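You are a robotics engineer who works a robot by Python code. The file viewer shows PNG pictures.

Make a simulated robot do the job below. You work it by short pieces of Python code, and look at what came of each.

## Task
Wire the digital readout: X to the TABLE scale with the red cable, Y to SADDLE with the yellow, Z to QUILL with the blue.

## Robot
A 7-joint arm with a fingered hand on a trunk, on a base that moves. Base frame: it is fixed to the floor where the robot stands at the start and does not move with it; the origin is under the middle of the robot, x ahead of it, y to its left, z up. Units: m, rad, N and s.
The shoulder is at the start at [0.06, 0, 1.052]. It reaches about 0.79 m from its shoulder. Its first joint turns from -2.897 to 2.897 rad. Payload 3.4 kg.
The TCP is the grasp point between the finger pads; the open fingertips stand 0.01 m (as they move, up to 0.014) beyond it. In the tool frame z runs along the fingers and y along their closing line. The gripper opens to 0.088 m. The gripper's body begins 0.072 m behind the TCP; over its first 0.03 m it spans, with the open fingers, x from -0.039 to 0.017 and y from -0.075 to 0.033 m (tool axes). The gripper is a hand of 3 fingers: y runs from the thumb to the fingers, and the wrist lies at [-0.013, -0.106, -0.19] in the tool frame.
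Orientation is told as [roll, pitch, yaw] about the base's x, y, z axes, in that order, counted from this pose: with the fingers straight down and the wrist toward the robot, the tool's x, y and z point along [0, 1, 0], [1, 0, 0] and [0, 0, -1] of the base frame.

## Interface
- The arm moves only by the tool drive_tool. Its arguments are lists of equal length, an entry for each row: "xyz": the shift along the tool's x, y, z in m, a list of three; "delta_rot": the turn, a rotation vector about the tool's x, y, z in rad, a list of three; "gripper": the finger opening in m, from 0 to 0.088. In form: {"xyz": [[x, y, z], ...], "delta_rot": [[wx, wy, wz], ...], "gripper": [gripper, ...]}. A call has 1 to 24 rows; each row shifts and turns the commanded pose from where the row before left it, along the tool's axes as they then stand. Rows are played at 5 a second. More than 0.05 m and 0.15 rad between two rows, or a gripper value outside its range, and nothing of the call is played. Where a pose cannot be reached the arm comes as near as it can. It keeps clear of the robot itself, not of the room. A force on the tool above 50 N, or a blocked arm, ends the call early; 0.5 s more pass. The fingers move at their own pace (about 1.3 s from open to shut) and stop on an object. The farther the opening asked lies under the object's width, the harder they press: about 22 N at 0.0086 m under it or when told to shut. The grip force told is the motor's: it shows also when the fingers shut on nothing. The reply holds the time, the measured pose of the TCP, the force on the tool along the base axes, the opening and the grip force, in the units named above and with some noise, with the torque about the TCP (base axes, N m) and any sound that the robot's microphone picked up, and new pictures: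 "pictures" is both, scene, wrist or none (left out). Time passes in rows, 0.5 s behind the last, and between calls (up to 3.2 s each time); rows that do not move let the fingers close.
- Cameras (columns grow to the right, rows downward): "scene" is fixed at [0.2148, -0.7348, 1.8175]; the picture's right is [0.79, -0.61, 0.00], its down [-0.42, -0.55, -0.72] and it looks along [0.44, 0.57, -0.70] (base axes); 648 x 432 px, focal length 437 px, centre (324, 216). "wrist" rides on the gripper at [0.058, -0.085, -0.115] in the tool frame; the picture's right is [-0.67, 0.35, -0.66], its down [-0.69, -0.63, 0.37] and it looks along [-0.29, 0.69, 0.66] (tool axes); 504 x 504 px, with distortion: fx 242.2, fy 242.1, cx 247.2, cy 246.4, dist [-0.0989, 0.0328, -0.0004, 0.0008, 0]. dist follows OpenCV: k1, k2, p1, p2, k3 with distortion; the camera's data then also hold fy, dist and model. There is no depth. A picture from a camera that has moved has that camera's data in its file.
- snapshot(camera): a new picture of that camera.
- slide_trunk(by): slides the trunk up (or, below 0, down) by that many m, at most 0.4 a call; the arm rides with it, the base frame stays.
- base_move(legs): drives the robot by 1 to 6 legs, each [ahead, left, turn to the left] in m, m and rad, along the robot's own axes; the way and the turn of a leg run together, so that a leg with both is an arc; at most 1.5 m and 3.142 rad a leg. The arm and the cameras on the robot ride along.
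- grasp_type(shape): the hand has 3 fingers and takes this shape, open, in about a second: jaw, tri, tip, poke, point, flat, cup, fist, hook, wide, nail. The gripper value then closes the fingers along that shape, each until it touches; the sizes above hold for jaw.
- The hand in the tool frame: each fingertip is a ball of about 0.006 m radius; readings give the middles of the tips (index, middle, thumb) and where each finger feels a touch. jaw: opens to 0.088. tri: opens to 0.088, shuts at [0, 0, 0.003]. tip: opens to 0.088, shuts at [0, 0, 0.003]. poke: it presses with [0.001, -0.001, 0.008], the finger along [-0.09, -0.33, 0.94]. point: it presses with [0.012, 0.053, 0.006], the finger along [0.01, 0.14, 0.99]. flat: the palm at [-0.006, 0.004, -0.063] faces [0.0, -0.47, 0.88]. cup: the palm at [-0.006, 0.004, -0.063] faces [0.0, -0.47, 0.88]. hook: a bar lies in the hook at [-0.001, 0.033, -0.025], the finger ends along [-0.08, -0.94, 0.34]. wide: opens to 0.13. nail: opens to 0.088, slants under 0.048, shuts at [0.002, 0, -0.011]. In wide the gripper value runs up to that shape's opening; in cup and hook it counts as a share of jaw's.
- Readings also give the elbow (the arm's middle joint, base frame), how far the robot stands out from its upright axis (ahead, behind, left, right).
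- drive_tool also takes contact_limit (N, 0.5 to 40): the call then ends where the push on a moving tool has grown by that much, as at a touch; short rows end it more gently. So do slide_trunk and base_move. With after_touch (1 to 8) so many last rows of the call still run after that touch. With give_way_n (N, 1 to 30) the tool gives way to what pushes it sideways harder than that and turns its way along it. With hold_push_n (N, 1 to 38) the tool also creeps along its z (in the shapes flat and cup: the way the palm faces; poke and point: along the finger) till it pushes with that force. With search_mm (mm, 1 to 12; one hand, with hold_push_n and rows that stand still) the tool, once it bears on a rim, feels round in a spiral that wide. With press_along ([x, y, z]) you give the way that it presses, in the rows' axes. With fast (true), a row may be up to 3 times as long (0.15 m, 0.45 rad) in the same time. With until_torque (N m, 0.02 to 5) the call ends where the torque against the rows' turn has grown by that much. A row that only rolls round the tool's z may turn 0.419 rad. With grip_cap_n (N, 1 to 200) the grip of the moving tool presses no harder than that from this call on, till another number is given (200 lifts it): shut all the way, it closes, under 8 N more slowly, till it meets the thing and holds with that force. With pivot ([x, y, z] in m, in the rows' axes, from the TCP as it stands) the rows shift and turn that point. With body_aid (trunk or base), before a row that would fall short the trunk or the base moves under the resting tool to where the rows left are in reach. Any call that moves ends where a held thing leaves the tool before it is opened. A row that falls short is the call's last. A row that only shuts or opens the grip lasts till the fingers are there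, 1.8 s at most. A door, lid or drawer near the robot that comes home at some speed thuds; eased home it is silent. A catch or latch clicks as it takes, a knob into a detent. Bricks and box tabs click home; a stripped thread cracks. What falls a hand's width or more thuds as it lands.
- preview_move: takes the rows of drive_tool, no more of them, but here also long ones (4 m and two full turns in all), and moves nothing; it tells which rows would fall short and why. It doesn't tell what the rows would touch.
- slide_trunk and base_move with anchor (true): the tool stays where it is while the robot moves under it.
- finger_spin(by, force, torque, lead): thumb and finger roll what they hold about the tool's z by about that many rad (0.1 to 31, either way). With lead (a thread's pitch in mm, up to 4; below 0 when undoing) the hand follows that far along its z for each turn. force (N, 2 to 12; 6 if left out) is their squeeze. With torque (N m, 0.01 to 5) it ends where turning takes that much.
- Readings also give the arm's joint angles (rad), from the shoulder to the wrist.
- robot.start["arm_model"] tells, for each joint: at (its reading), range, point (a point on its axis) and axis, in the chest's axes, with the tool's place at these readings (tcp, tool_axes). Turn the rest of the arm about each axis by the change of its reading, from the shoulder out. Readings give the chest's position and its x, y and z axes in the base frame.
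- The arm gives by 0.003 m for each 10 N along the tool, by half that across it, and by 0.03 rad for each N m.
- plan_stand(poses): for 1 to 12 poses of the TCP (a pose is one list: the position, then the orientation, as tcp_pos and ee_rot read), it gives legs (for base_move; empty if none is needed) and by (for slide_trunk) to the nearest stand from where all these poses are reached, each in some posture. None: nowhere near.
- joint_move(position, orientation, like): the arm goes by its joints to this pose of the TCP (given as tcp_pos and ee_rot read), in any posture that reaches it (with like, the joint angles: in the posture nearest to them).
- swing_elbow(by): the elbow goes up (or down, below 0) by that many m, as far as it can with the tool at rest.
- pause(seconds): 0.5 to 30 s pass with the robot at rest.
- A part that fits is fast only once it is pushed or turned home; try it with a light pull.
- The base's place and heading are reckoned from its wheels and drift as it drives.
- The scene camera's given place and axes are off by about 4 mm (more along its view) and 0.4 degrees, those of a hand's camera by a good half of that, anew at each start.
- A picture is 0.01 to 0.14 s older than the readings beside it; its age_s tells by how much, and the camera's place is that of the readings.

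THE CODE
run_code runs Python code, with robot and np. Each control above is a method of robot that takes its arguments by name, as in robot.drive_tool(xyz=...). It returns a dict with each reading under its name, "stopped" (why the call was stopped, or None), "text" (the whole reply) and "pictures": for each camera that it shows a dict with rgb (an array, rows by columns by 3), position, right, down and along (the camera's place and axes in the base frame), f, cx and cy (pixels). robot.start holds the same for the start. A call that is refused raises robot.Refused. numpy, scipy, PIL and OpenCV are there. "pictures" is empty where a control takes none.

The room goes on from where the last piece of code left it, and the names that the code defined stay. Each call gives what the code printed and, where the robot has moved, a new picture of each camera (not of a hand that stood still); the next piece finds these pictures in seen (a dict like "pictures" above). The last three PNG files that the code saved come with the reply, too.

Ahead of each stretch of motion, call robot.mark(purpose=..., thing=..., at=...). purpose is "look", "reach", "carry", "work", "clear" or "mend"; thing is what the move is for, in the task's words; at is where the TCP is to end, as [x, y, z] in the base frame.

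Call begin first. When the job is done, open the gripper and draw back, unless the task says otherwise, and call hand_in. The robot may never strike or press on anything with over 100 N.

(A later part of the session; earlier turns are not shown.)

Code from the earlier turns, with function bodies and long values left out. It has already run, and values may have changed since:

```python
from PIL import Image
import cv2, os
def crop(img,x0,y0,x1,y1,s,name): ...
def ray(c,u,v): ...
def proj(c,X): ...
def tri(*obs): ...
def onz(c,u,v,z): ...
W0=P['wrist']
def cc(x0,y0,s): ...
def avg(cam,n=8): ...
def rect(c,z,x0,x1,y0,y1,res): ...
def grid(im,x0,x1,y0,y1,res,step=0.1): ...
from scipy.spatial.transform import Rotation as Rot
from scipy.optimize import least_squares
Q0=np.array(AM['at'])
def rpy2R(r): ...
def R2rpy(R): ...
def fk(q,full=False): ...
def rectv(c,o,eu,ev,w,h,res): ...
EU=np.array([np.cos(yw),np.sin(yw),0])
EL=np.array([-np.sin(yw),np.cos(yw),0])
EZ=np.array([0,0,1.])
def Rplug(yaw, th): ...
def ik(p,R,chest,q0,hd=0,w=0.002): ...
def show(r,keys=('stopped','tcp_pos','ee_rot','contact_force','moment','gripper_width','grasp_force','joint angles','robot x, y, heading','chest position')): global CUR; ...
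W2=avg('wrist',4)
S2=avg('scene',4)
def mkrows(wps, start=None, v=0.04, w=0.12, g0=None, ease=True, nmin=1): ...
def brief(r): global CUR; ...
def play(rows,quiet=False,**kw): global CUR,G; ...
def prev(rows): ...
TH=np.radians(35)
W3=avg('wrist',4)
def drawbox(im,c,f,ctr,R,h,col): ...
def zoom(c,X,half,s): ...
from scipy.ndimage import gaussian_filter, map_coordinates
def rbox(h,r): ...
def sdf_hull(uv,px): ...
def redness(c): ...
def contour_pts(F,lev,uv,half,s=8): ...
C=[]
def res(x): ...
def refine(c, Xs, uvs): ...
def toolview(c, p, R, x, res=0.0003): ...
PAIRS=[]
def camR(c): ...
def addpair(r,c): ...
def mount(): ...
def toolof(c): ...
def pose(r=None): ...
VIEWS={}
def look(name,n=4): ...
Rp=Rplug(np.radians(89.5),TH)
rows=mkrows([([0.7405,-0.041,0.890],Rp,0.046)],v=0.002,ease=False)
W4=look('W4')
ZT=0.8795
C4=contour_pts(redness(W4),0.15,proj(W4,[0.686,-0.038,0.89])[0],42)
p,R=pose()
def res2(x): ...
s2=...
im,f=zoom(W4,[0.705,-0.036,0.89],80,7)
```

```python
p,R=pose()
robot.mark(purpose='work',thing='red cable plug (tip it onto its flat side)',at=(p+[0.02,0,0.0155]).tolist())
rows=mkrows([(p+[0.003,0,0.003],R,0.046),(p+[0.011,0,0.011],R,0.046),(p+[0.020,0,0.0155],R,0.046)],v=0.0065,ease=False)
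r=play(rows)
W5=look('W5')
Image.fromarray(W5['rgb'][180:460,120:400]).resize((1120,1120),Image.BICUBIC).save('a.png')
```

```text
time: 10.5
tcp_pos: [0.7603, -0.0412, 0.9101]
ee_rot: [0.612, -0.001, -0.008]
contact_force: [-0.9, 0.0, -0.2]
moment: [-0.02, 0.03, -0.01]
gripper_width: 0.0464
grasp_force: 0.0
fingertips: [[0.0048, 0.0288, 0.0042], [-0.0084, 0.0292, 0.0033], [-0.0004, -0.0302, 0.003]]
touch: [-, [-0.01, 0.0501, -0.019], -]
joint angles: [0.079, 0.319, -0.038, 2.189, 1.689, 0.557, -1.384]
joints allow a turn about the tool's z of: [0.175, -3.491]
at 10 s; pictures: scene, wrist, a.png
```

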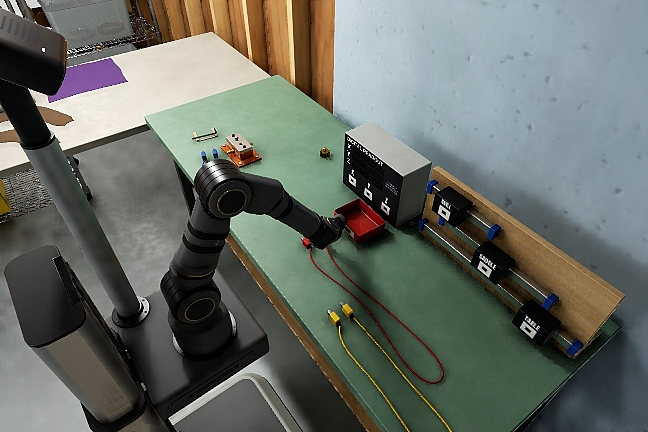

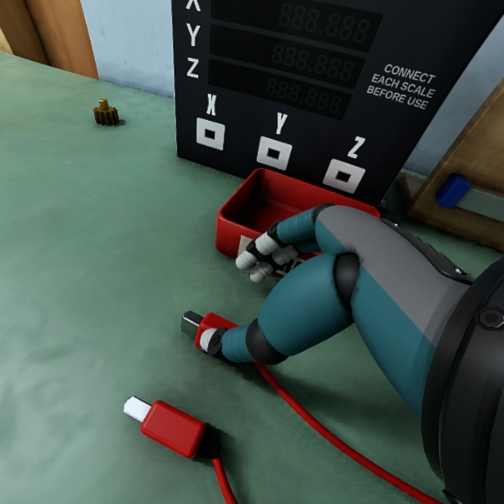

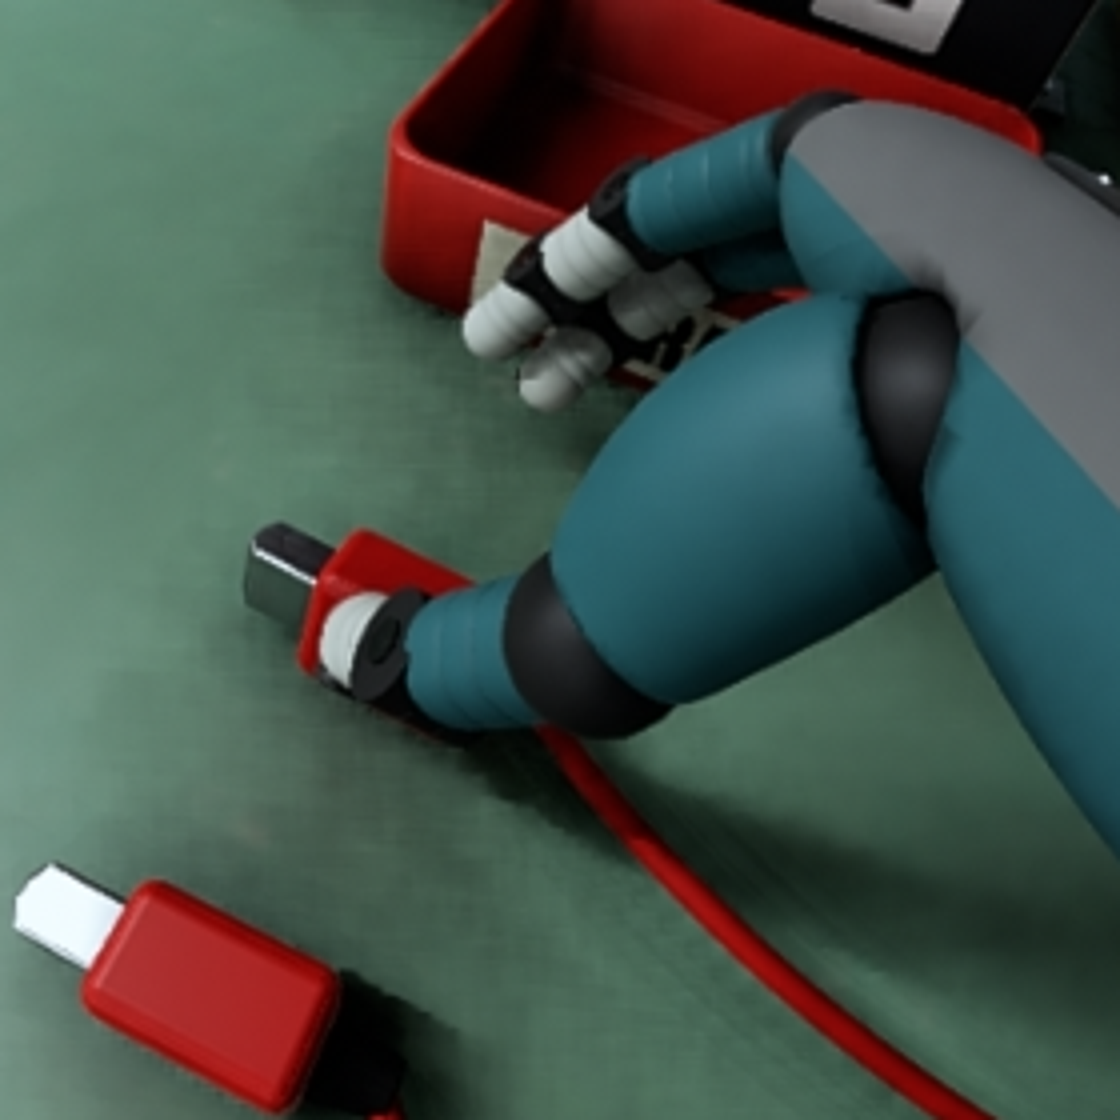

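```python
HB=np.array([0.014,0.0073,0.011])  # half sizes: along, thin, wide
def Rroll(yaw,roll,pitch=0): return Rot.from_euler('ZYX',[yaw,pitch,roll]).as_matrix()
def drawplug(im,c,f,X,R):
    drawbox(im,c,f,X,R,HB,(255,255,0));drawbox(im,c,f,X+R[:,0]*0.0202,R,np.array([.0062,.004,.006]),(0,255,255))
F=redness(W5);uv=proj(W5,[0.733,-0.039,0.892])[0]
Z=cv2.resize(F[300:370,180:250].astype(np.float32),None,fx=8,fy=8)
cs,_=cv2.findContours((Z>0.15).astype(np.uint8),cv2.RETR_EXTERNAL,cv2.CHAIN_APPROX_NONE)
k=(max(cs,key=len)[::3,0]+.5)/8-.5+[180,300]
def rest(roll,r=0.0028): return (HB[1]-r)*abs(np.sin(roll))+(HB[2]-r)*abs(np.cos(roll))+r
ims=[]
for roll in (15,28,45,90):
    ro=np.radians(roll)
    def rs(x): return sdf_hull(proj(W5,rbox(HB,0.0028)@Rroll(x[2],ro).T+[x[0],x[1],ZT+rest(ro)]),k)-0.5
    s3=least_squares(rs,[0.732+roll*0.00012,-0.039,1.56],loss='cauchy',f_scale=0.3,x_scale=[.001,.001,.05]);print(roll,s3.x,s3.cost)
    im,f=zoom(W5,[0.733,-0.036,0.892],36,8);drawplug(im,W5,f,np.array([*s3.x[:2],ZT+rest(ro)]),Rroll(s3.x[2],ro));ims.append(im)
Image.fromarray(np.vstack([np.hstack(ims[:2]),np.hstack(ims[2:])])).save('a.png')
b=(0.79,0.93,-0.15,0.03,0.0003)
Image.fromarray(np.hstack([grid(rect(c,0.92,*b),*b,step=0.02) for c in (S2,avg('scene',3))])).save('b.png')
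p,R=pose();print('thumb',p+R@CUR['fingertips'][2])
```

```text
15 [ 0.738  -0.0407  1.5078] 44.69325742984692
28 [ 0.7374 -0.0409  1.5071] 46.822988155737534
45 [ 0.7378 -0.0407  1.508 ] 50.093566327404346
90 [ 0.74   -0.0399  1.5136] 51.10111689181562
thumb [ 0.7311 -0.0406  0.9082]
at 10 s; pictures: a.png, b.png
```

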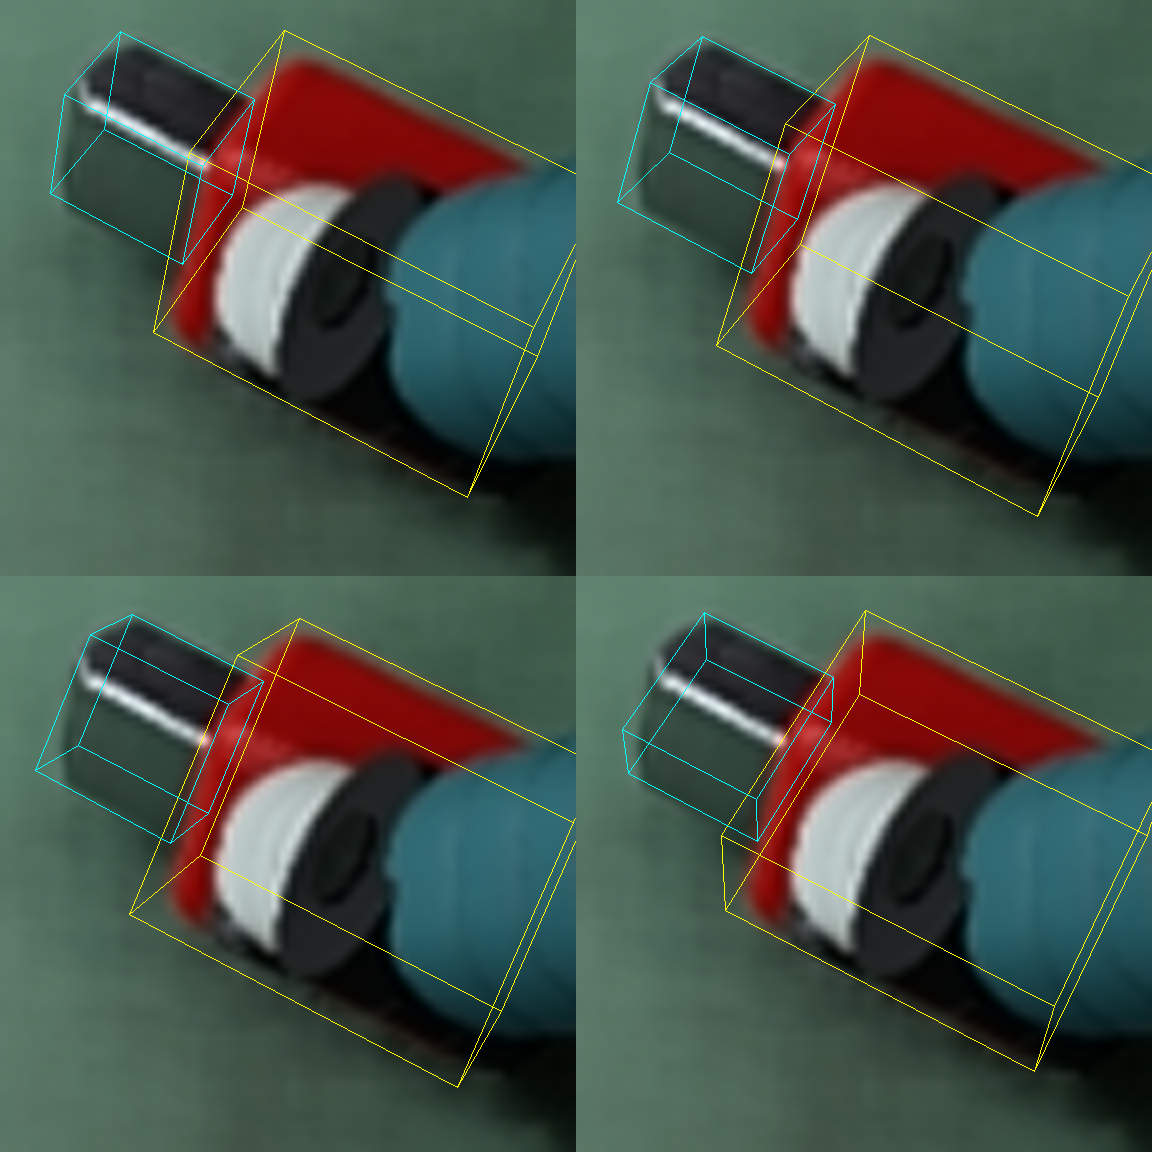

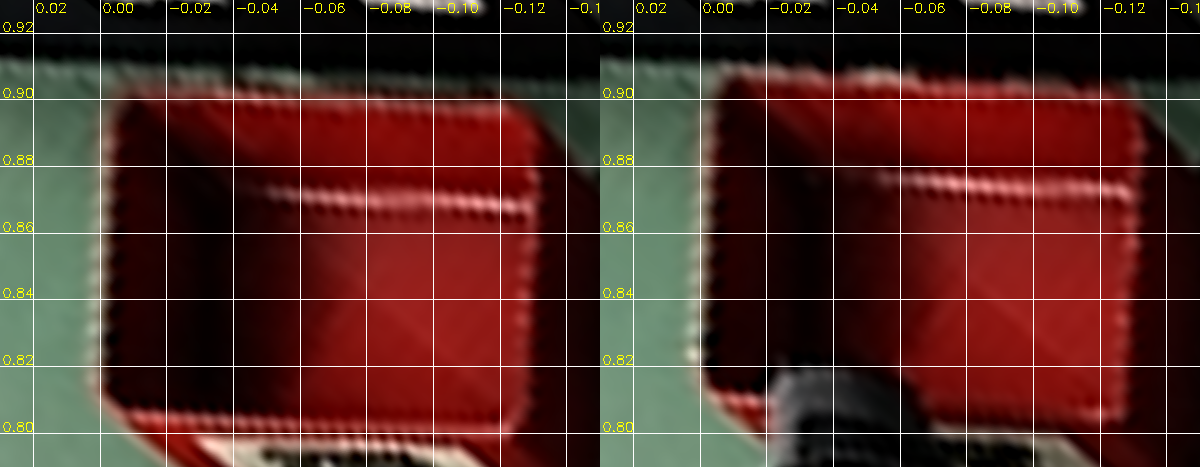

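```python
p,R=pose()
rows=mkrows([(p+[0.001,0,-0.0015],R,0.029)],v=0.001,nmin=3,ease=False)
r=play(rows)
W6=look('W6')
Image.fromarray(W6['rgb'][180:460,120:400]).resize((1120,1120),Image.BICUBIC).save('a.png')
```

```text
time: 11.9
tcp_pos: [0.7621, -0.0407, 0.9094]
ee_rot: [0.612, -0.001, -0.008]
contact_force: [-0.5, -0.3, -0.2]
moment: [0.0, -0.02, 0.02]
gripper_width: 0.0304
grasp_force: 0.1
fingertips: [[0.0046, 0.0195, 0.0031], [-0.0095, 0.0204, 0.0032], [0.0003, -0.0209, 0.0012]]
joint angles: [0.079, 0.325, -0.037, 2.185, 1.695, 0.557, -1.391]
joints allow a turn about the tool's z of: [0.175, -3.491]
at 12 s; pictures: scene, wrist, a.png
```

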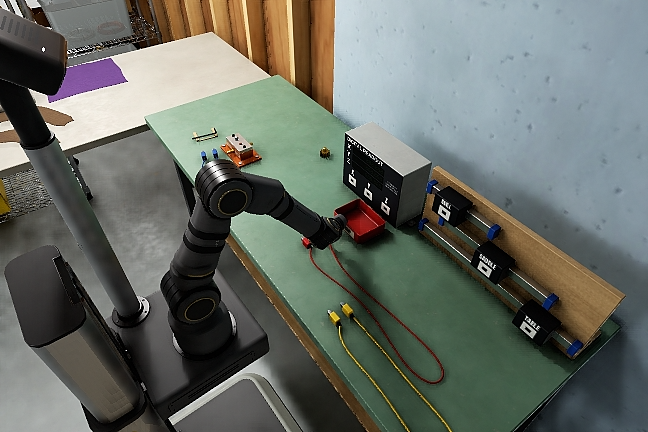

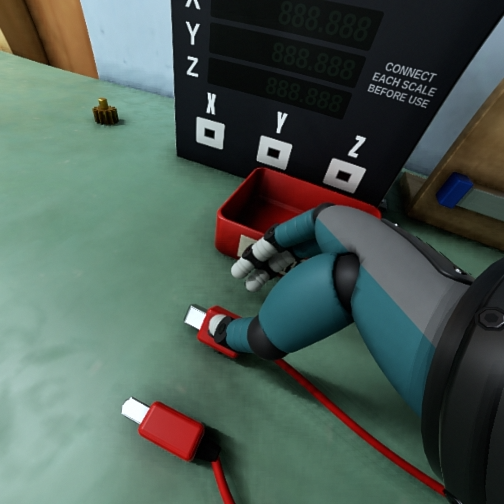

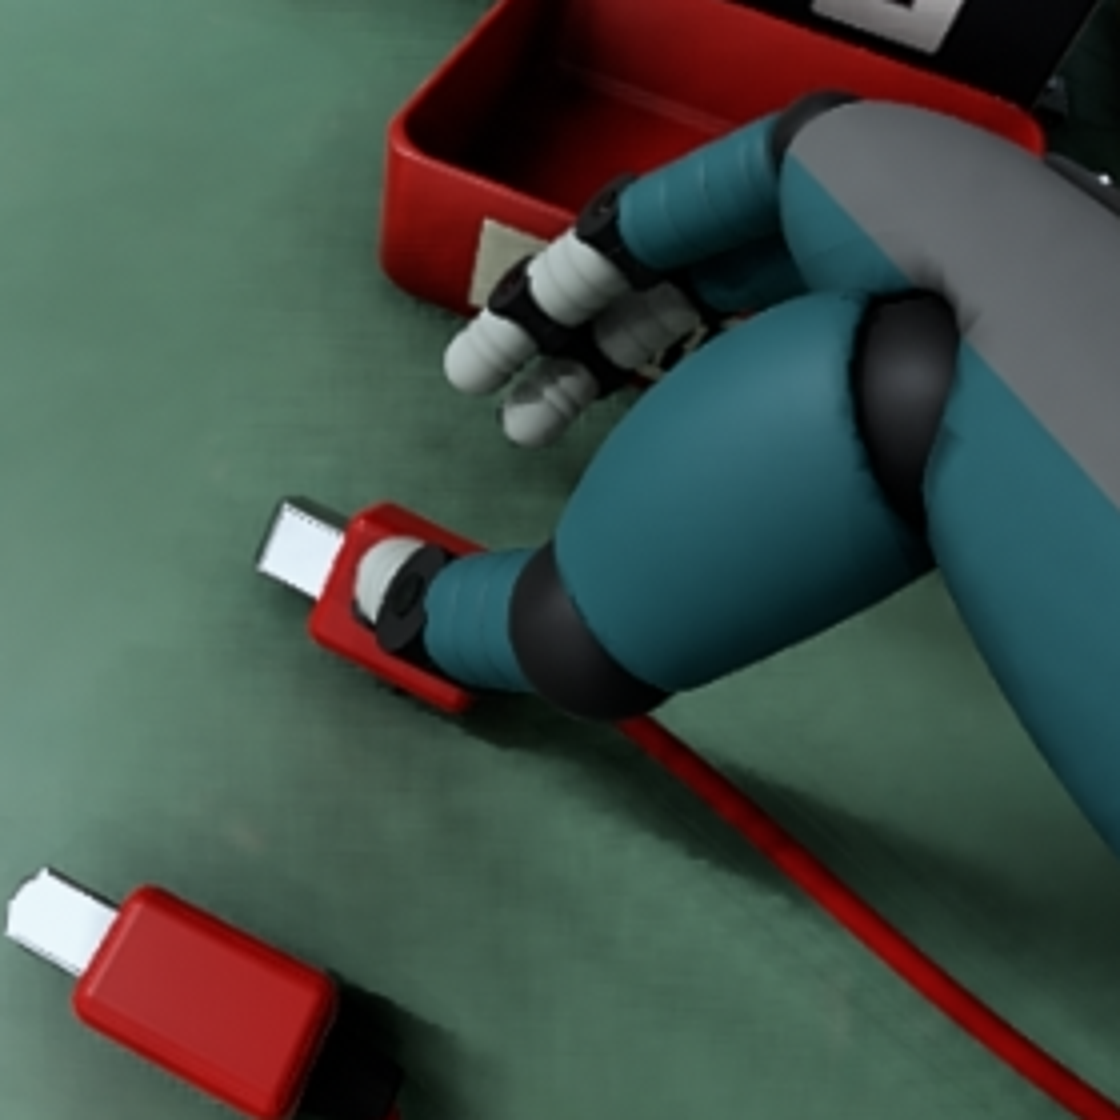

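```python
def bigcontour(F,lev,uv,half):
    x0=int(uv[0])-half;y0=int(uv[1])-half
    Z=cv2.resize(F[y0:y0+2*half,x0:x0+2*half].astype(np.float32),None,fx=8,fy=8)
    cs,_=cv2.findContours((Z>lev).astype(np.uint8),cv2.RETR_EXTERNAL,cv2.CHAIN_APPROX_NONE)
    return (max(cs,key=len)[::3,0]+.5)/8-.5+[x0,y0]
k=bigcontour(redness(W6),0.15,proj(W6,[0.745,-0.039,0.889])[0],34)
ims=[]
for roll in (40,55,70,90):
    ro=np.radians(roll)
    def rs(x): return sdf_hull(proj(W6,rbox(HB,0.0028)@Rroll(x[2],ro).T+[x[0],x[1],ZT+rest(ro)]),k)-0.5
    s3=least_squares(rs,[0.746,-0.039,1.52],loss='cauchy',f_scale=0.3,x_scale=[.001,.001,.05]);print(roll,s3.x,s3.cost)
    im,f=zoom(W6,[0.745,-0.036,0.889],36,8);drawplug(im,W6,f,np.array([*s3.x[:2],ZT+rest(ro)]),Rroll(s3.x[2],ro));ims.append(im)
Image.fromarray(np.vstack([np.hstack(ims[:2]),np.hstack(ims[2:])])).save('a.png')
im,f=zoom(W6,[0.745,-0.036,0.889],36,14);Image.fromarray((255*(im/255.)**0.7).astype(np.uint8)).save('b.png')
p,R=pose();print('thumb',p+R@CUR['fingertips'][2])
```

```text
40 [ 0.7426 -0.0406  1.4815] 68.11120186138344
55 [ 0.7425 -0.0405  1.4859] 73.58883241306995
70 [ 0.7422 -0.0405  1.49  ] 77.46831062064818
90 [ 0.744  -0.0396  1.4866] 78.3180229523972
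thumb [ 0.7405 -0.04    0.9092]
at 12 s; pictures: a.png, b.png
```

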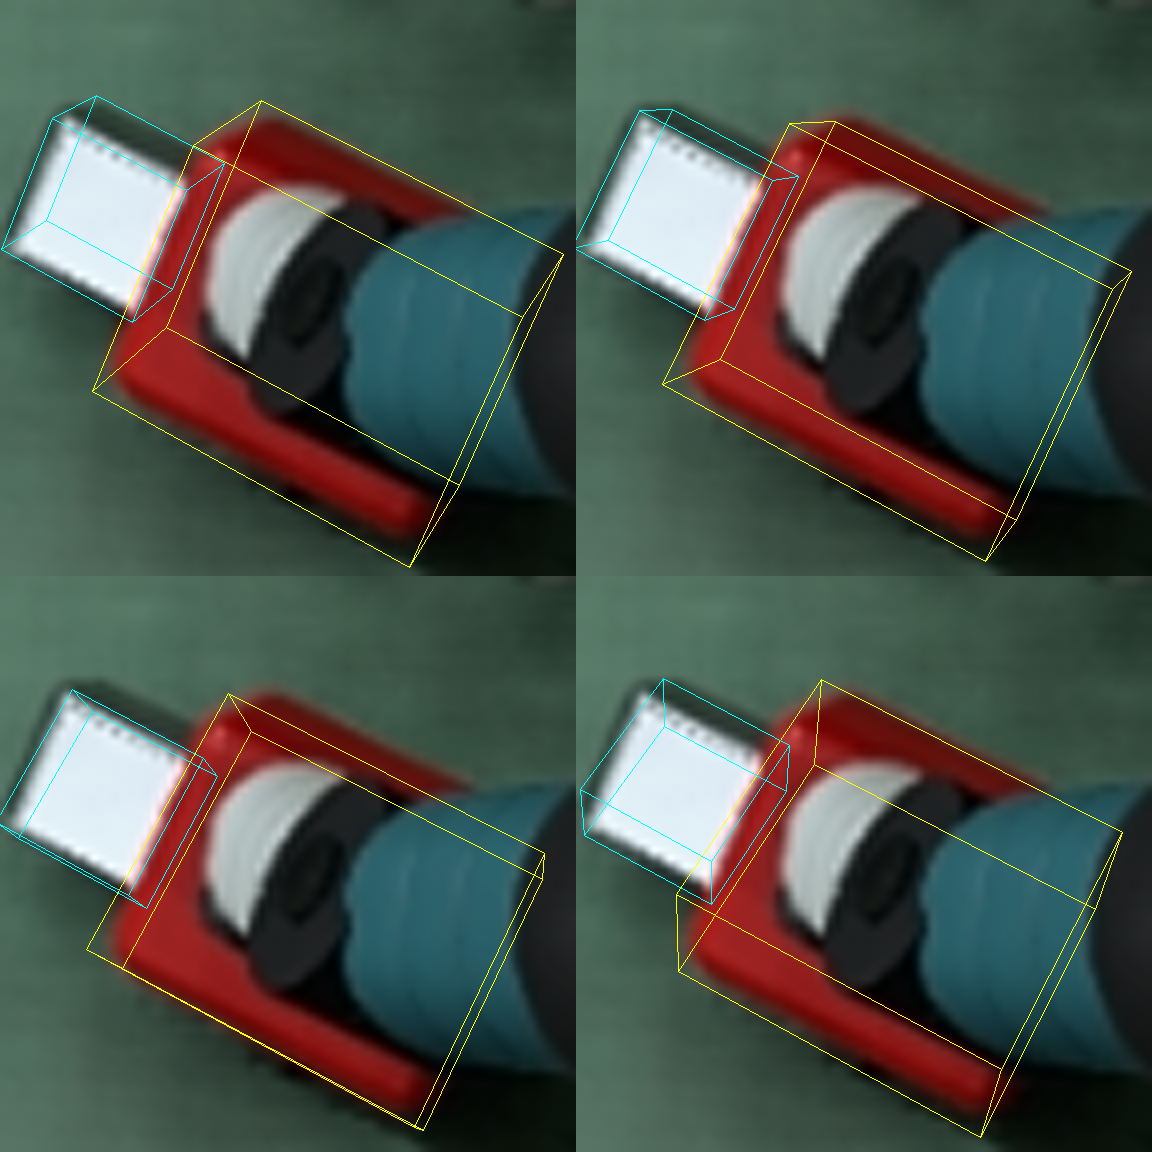

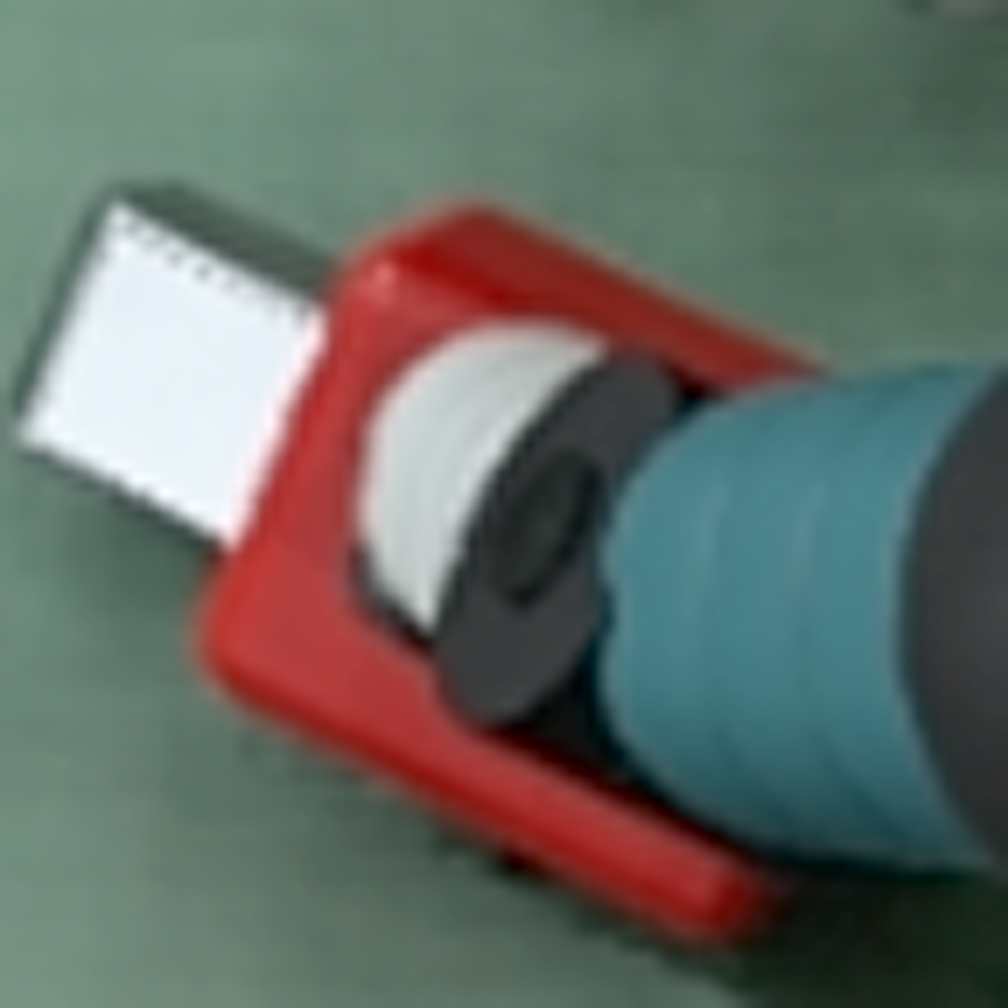

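```python
W7=avg('wrist',3)
im,f=zoom(W7,[0.745,-0.036,0.889],60,8);Image.fromarray(im).save('a.png')
print(np.abs(W7['rgb'].astype(float)-W6['rgb']).mean(),W7['position'],W6['position'])
```

```text
4.784694664902998 [ 0.6761 -0.0573  1.0373] [ 0.6761 -0.0573  1.0373]
at 12 s; pictures: a.png
```

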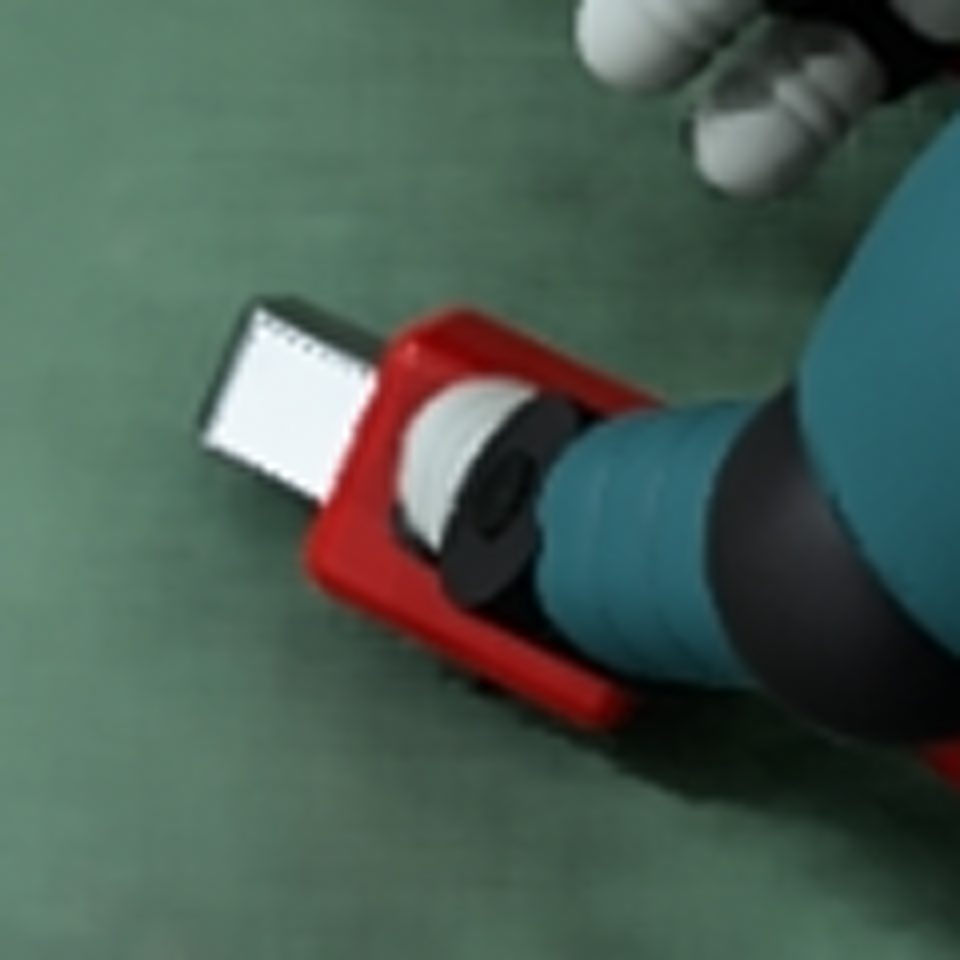

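```python
p,R=pose()
rows=mkrows([(p+[0.0005,0,-0.002],R,0.022),(p+[0.001,0,-0.0065],R,0.014)],v=0.002,ease=False)
r=play(rows)
W8=look('W8')
im,f=zoom(W8,[0.745,-0.036,0.889],60,8);Image.fromarray(im).save('a.png')
```

```text
time: 13.4
tcp_pos: [0.7622, -0.04, 0.9045]
ee_rot: [0.612, -0.002, -0.008]
contact_force: [0.6, 0.1, 3.8]
moment: [-0.02, 0.02, -0.03]
gripper_width: 0.0135
grasp_force: 0.1
fingertips: [[0.0045, 0.0093, 0.0023], [-0.0084, 0.0111, 0.0019], [0.0004, -0.0057, 0.0003]]
touch: [-, -, [-0.0029, -0.0054, 0.0068]]
joint angles: [0.079, 0.347, -0.035, 2.18, 1.724, 0.559, -1.424]
joints allow a turn about the tool's z of: [0.175, -3.491]
at 13 s; pictures: scene, wrist, a.png
```

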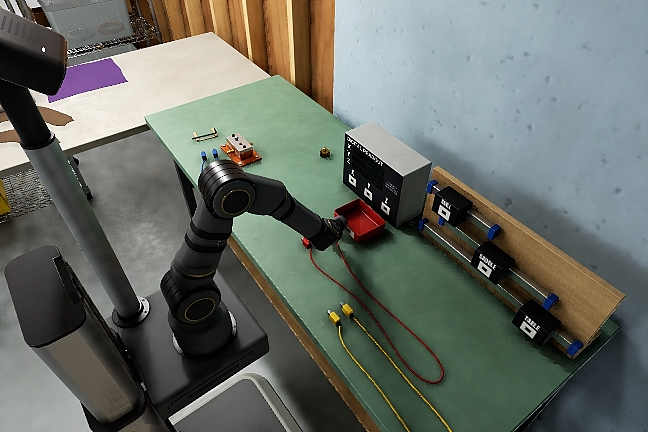

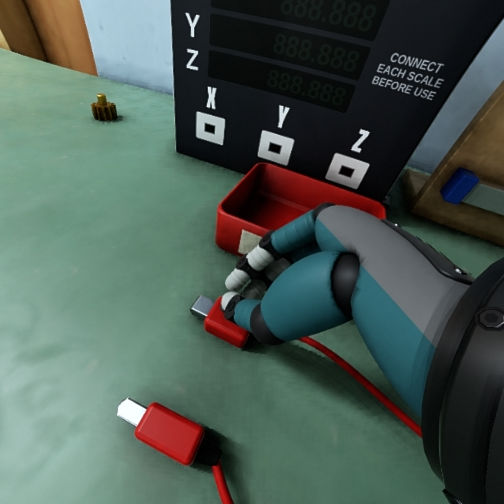

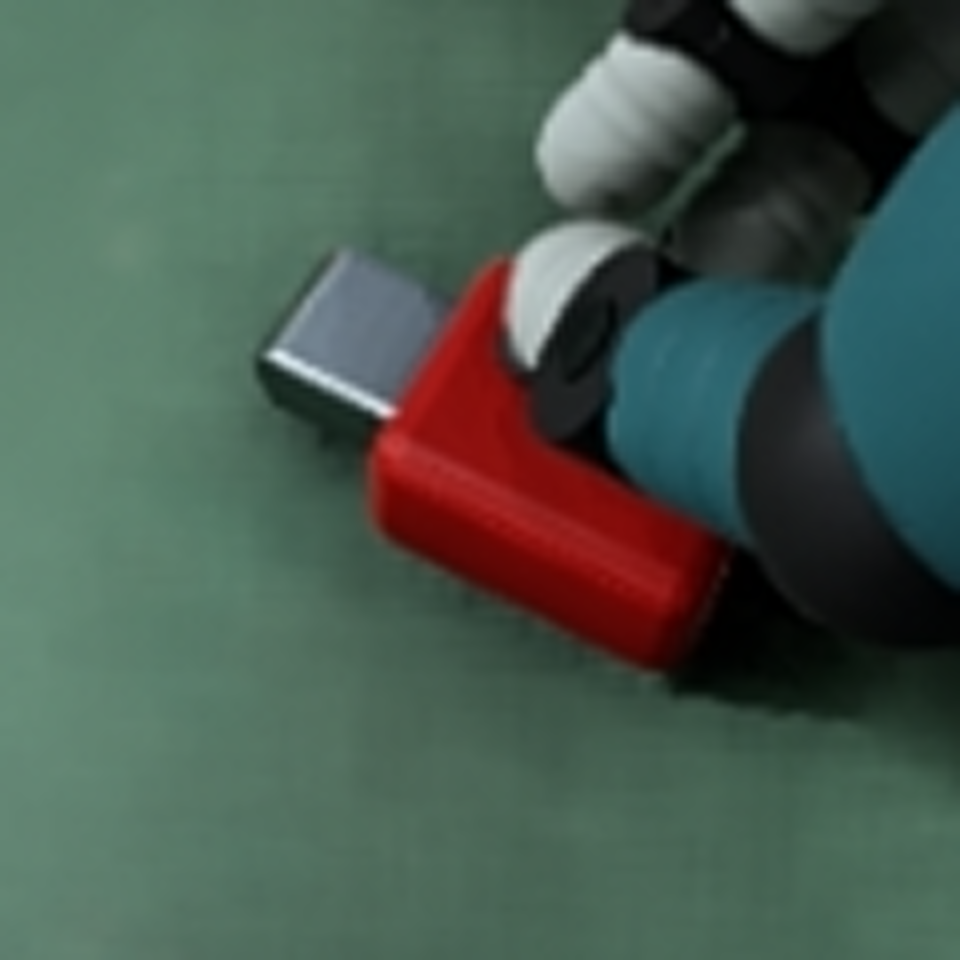

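```python
k=bigcontour(redness(W8),0.15,proj(W8,[0.749,-0.039,0.887])[0],34)
ims=[]
for roll in (80,90):
    ro=np.radians(roll)
    def rs(x): return sdf_hull(proj(W8,rbox(HB,0.0028)@Rroll(x[2],ro).T+[x[0],x[1],ZT+rest(ro)]),k)-0.5
    s3=least_squares(rs,[0.749,-0.039,1.5],loss='cauchy',f_scale=0.3,x_scale=[.001,.001,.05]);print(roll,s3.x,s3.cost)
    im,f=zoom(W8,[0.749,-0.036,0.887],36,10);drawplug(im,W8,f,np.array([*s3.x[:2],ZT+rest(ro)]),Rroll(s3.x[2],ro));ims.append(im)
Image.fromarray(np.hstack(ims)).save('a.png')
p,R=pose();print(p,'thumb',p+R@CUR['fingertips'][2], p+R@[-0.0029,-0.0054,0.0068])
print([ (R.T@(pc-p)).round(4) for p,R,pc,Rc in PAIRS])
```

```text
80 [ 0.75   -0.042   1.5057] 43.22213637316637
90 [ 0.7507 -0.0416  1.5069] 44.25795480115994
[ 0.763  -0.0409  0.9029] thumb [ 0.7573 -0.0403  0.9029] [ 0.7576 -0.0393  0.8957]
[array([ 0.0594, -0.0848, -0.1136]), array([ 0.0605, -0.085 , -0.1141]), array([ 0.0592, -0.0855, -0.1121]), array([ 0.0591, -0.0839, -0.115 ]), array([ 0.0594, -0.0857, -0.1147]), array([ 0.0576, -0.0839, -0.113 ])]
at 13 s; pictures: a.png
```

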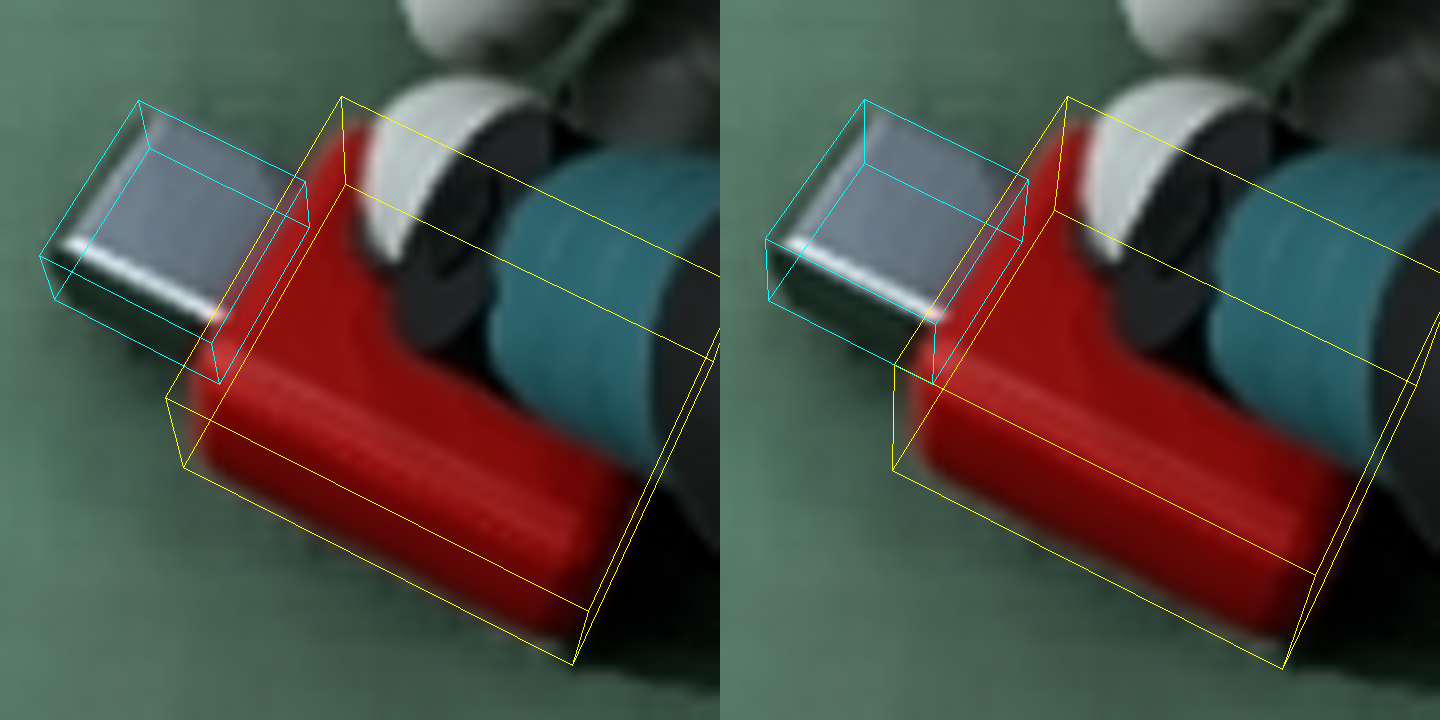

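```python
robot.mark(purpose='reach',thing='red cable plug',at=[0.7505,-0.0435,0.895])
p,R=pose();Rg=Rplug(1.507,TH)
rows=mkrows([(p+[0,0,0.004],R,0.014),([0.755,-0.043,0.909],Rg,0.03),([0.7505,-0.0435,0.907],Rg,0.037)],v=0.005,w=0.05,ease=False)
r=play(rows)
W9=look('W9')
im,f=zoom(W9,[0.749,-0.036,0.889],60,8);drawplug(im,W9,f,np.array([*s3.x[:2],ZT+rest(ro)]),Rroll(s3.x[2],ro));Image.fromarray(im).save('a.png')
```

```text
time: 14.8
tcp_pos: [0.7506, -0.0442, 0.9079]
ee_rot: [0.607, 0.001, -0.069]
contact_force: [0.8, -0.3, 0.6]
moment: [-0.02, -0.02, -0.05]
gripper_width: 0.0355
grasp_force: 0.0
fingertips: [[0.0053, 0.0247, 0.0028], [-0.0083, 0.0237, 0.0032], [-0.0007, -0.0254, 0.0033]]
joint angles: [0.07, 0.278, -0.035, 2.265, 1.81, 0.517, -1.464]
joints allow a turn about the tool's z of: [0.175, -3.665]
at 15 s; pictures: scene, wrist, a.png
```

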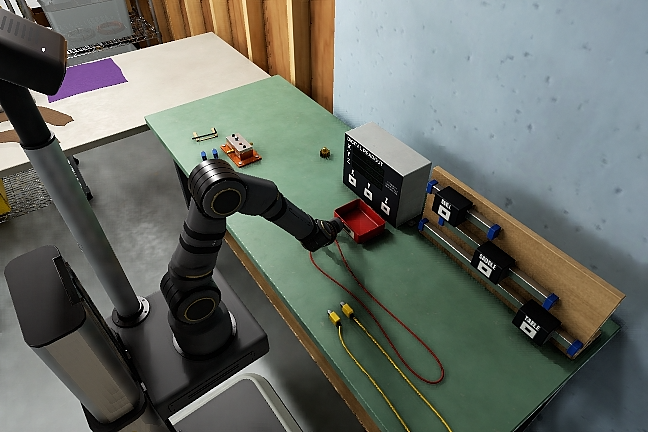

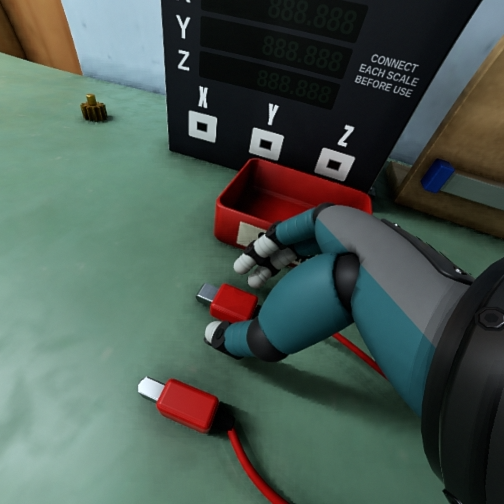

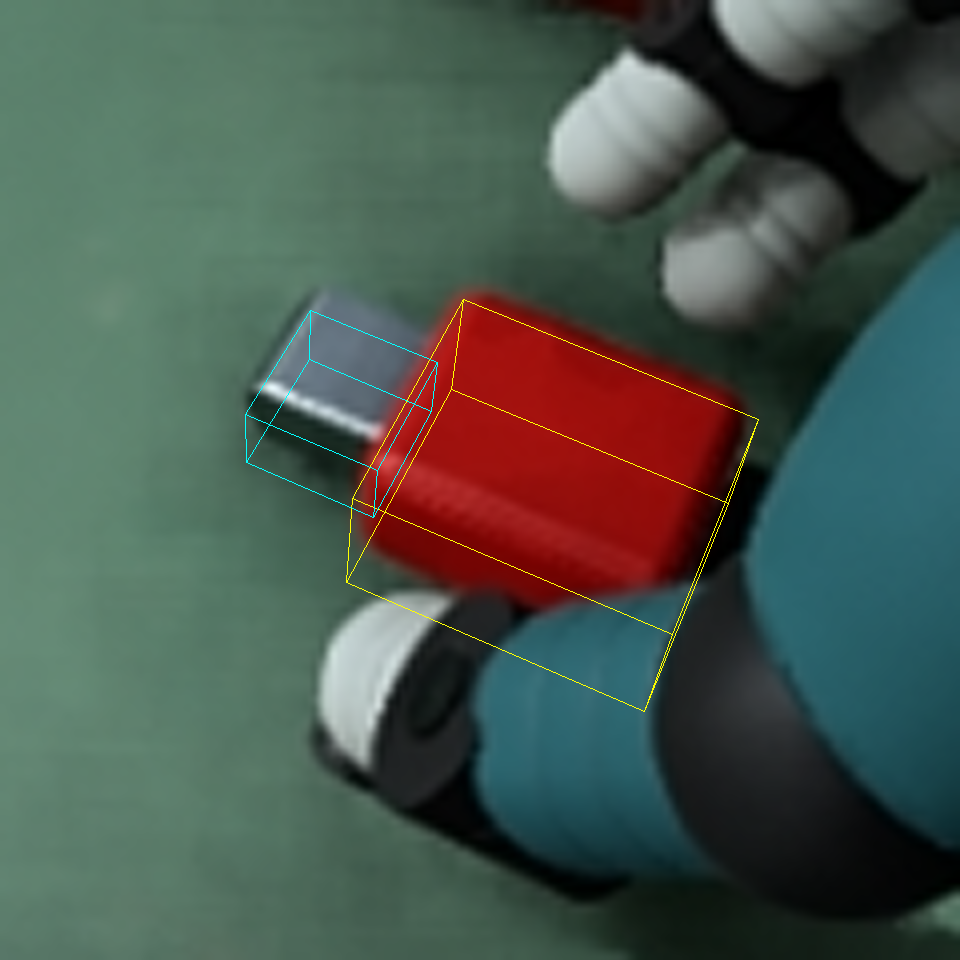

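```python
def gray(c): return c['rgb'].astype(float).mean(2)
def undist(c,uv):
    uv=np.asarray(uv,float).reshape(-1,1,2)
    K=np.array([[c['f'],0,c['cx']],[0,c.get('fy',c['f']),c['cy']],[0,0,1.]])
    return cv2.undistortPointsIter(uv,K,np.array(c.get('dist',np.zeros(5)),float),None,None,(3,100,1e-9))[:,0]
FW,FH,HW,HH=0.0186,0.0155,0.0068,0.0048
def sock_edges(c,X,eu=None,search=0.004,skip=None):
    # edge points (pixel) of the white frame and the hole, with the side each belongs to
    eu=-EL if eu is None else eu
    g=gray(c);out=[]
    for hw,hh,sg,sr,nm in ((FW,FH,1,search,0),(HW,HH,-1,min(search,0.003),1)):
        for side,(n,t,hn,ht) in enumerate(((eu,EZ,hw,hh),(-eu,EZ,hw,hh),(EZ,eu,hh,hw),(-EZ,eu,hh,hw))):
            for a in np.linspace(-1,1,9 if nm==0 else 5)*(ht-(0.004 if nm==0 else 0.002)):
                d=np.linspace(-sr,sr,81);pts=X+np.outer(hn+d,n)+a*t;uv=proj(c,pts)
                if uv.min()<2 or uv.max()>min(g.shape)-3 and g.shape[0]==g.shape[1]: continue
                v=map_coordinates(g,[uv[:,1],uv[:,0]],order=1)*sg
                hi,lo=np.median(v[:12]),np.median(v[-12:])
                if hi-lo<50: continue
                cr=np.where((v[:-1]>=(hi+lo)/2)&(v[1:]<(hi+lo)/2))[0]
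                if len(cr)!=1: continue
                i=cr[0];fr=(v[i]-(hi+lo)/2)/(v[i]-v[i+1]);out.append((nm,side,*(uv[i]+fr*(uv[i+1]-uv[i]))))
    return np.array(out)
def holecenter(c,X,half=9):
    uv=proj(c,X)[0];x0,y0=int(uv[0])-half*2,int(uv[1])-half*2
    g=gray(c)[max(y0,0):y0+4*half,max(x0,0):x0+4*half]
    Z=cv2.resize(g.astype(np.float32),None,fx=8,fy=8,interpolation=cv2.INTER_LINEAR)
    n,lab,st,ce=cv2.connectedComponentsWithStats((Z<(np.percentile(g,90)+g.min())/2).astype(np.uint8))
    ce=(ce+.5)/8-.5+[max(x0,0),max(y0,0)];d=np.linalg.norm(ce-uv,axis=1);d[0]=99;d[st[:,4]<300]=99
    return ce[d.argmin()]
SK={'X':np.array([0.942,0.0715,0.9255]),'Y':np.array([0.939,-0.0087,0.926]),'Z':np.array([0.9366,-0.0895,0.9265])}
obs={}
for n,c in VIEWS.items():
    obs[n]=np.array([holecenter(c,SK[k]) for k in 'XYZ'])
    print(n,(obs[n]-proj(c,np.array([SK[k] for k in 'XYZ']))).ravel().round(2))
```

```text
W2 [-0.48  0.19 -0.4   0.25 -0.72  0.12]
W3 [-0.13 -0.03  0.19  0.12 -0.13  0.06]
W4 [0.58 2.14 0.93 2.52 0.22 2.69]
W5 [ 1.42 -0.08  2.11  0.33  1.78  0.6 ]
W6 [ 0.31 -0.37  1.13  0.19  0.88  0.61]
W8 [0.99 0.68 1.55 1.19 1.2  1.53]
W9 [ 1.02 -1.26  1.62 -0.87  1.16 -0.62]
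at 15 s; pictures: none, as the robot has not moved
```

```python
def pose(r=None):
    pc,Rc=toolof(robot.snapshot(camera='wrist')['pictures']['wrist'])
    p,R=np.array(CUR['tcp_pos']),rpy2R(CUR['ee_rot'])
    return (p+pc)/2,Rot.from_matrix([R,Rc]).mean().as_matrix()
p,R=pose();print(p)
rows=mkrows([([0.7513,-0.0445,0.8948],R,0.037)],v=0.004,ease=False)
r=play(rows,contact_limit=2.0)
Z3=[0,0,0]
def still(g,n=1): return dict(xyz=[Z3]*n,delta_rot=[Z3]*n,gripper=[g]*n)
r=play(still(0.008,2))
Wg=look('Wg')
im,f=zoom(Wg,[0.749,-0.036,0.889],60,8);Image.fromarray(im).save('a.png')
```

```text
[ 0.7506 -0.0435  0.9083]
STOPPED stopped in row 4: the force on the tool changed by as much as was asked; the commanded pose now lies on the row's line, as far along as the tool got
time: 17.2
tcp_pos: [0.7511, -0.0447, 0.8964]
ee_rot: [0.607, 0.0, -0.069]
contact_force: [-0.7, 0.0, 3.0]
moment: [0.01, -0.02, 0.02]
gripper_width: 0.036
grasp_force: 0.1
fingertips: [[0.0053, 0.0247, 0.0028], [-0.0083, 0.0237, 0.0032], [-0.0007, -0.0254, 0.0033]]
touch: [-, [-0.0124, 0.0228, 0.0107], -]
joint angles: [0.07, 0.319, -0.037, 2.258, 1.869, 0.529, -1.534]
joints allow a turn about the tool's z of: [0.349, -3.665]
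stopped in row 4: the force on the tool changed by as much as was asked; the commanded pose now lies on the row's line, as far along as the tool got
time: 18.4
tcp_pos: [0.7506, -0.0442, 0.8963]
ee_rot: [0.609, 0.002, -0.069]
contact_force: [0.3, -0.3, 1.4]
mean force: [0.19, 0.02, 1.77]
moment: [-0.01, 0.01, 0.01]
gripper_width: 0.0189
grasp_force: 15.5
fingertips: [[0.0057, 0.0149, 0.0032], [-0.0081, 0.0157, 0.0032], [0.0004, -0.0141, 0.0023]]
touch: [[0.0052, 0.0122, 0.0043], [-0.0098, 0.0118, 0.0031], [-0.0002, -0.0103, 0.002]]
joint angles: [0.07, 0.318, -0.037, 2.26, 1.869, 0.531, -1.534]
joints allow a turn about the tool's z of: [0.349, -3.665]
at 18 s; pictures: scene, wrist, a.png
```

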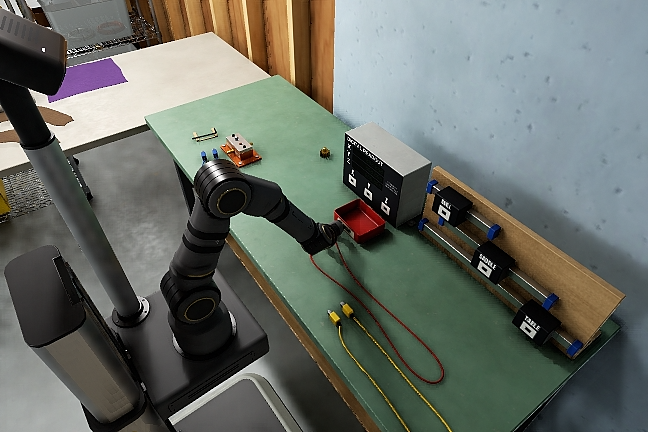

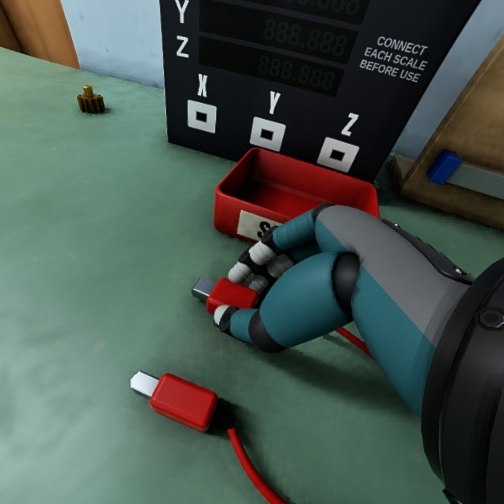

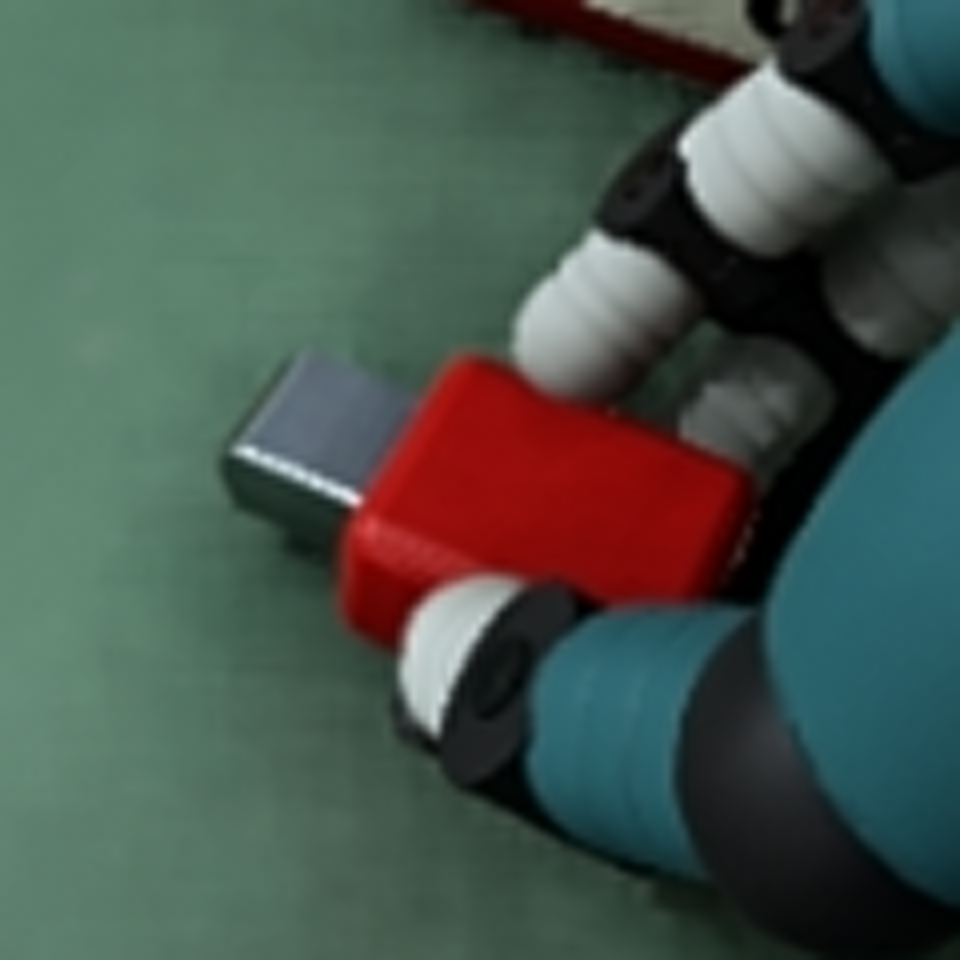

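```python
YW=np.radians(-2.1)
Ri=Rplug(YW,TH)
SK['T']=np.array([0.9207,-0.591,0.9245])
p,R=pose()
way=[(p+[0,-0.003,0.02],R),([0.765,-0.11,0.96],Rplug(np.radians(72),TH)),([0.82,-0.36,0.965],Rplug(np.radians(30),TH)),(SK['T']-0.06*EU+[0,0,0.012],Ri),(SK['T']-0.012*EU+[0,0,0.008],Ri)]
prev(mkrows(way))
for cy in (-0.1245,-0.18,-0.22,-0.26):
    print(cy)
    for k,(pp,RR) in {'T':way[-1],'r1':([0.67,-0.04,0.896],Rplug(1.55,TH)),'X':(SK['X']-0.012*EU+[0,0,0.008],Ri)}.items():
        q,e=ik(pp,RR,np.array([0.27,cy,1.05]),Q0);print('  ',k,q.round(2),round(e,4))
```

```text
19 rows
would fall short: row 19 (row 19: the arm is stretched; short by 0.014 m and 0.0 rad; no clear posture reaches the last pose from here; it does with the base 0.1 m ahead and 0.0 to the left; with body_aid the robot looks for a place from which the rows are in reach)
fingertips at the last pose, as now bent (base frame): [[0.917, -0.605, 0.932], [0.904, -0.604, 0.923], [0.913, -0.576, 0.93]]
-0.1245
   T [ 0.61  1.4  -0.33  0.25  0.01  0.67  1.29] 0.0072
   r1 [ 0.24  0.13  0.09  2.52  1.82  0.58 -1.6 ] 0.0088
   X [-0.67  1.33 -0.52  0.38 -0.36  1.41  2.42] 0.0003
-0.18
   T [ 0.33  1.14 -0.6   0.81  0.25  0.48  1.26] 0.0001
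   r1 [ 0.    0.13  0.09  2.52  2.09  0.47 -1.68] 0.0099
   X [-0.7   1.4  -0.49  0.24 -0.38  1.44  2.46] 0.0207
-0.22
   T [ 0.15  1.07 -0.72  1.03  0.34  0.42  1.26] 0.0001
   r1 [-0.25  0.13  0.02  2.52  2.4   0.42 -1.84] 0.0046
   X [-0.75  1.41 -0.47  0.24 -0.4   1.42  2.49] 0.0376
-0.26
   T [-0.01  1.03 -0.81  1.18  0.38  0.39  1.29] 0.0001
   r1 [ 0.52  0.28  0.96  2.49 -0.02 -0.34  0.57] 0.0001
   X [-0.79  1.41 -0.45  0.24 -0.42  1.39  2.53] 0.0554
at 18 s; pictures: scene, wrist
```

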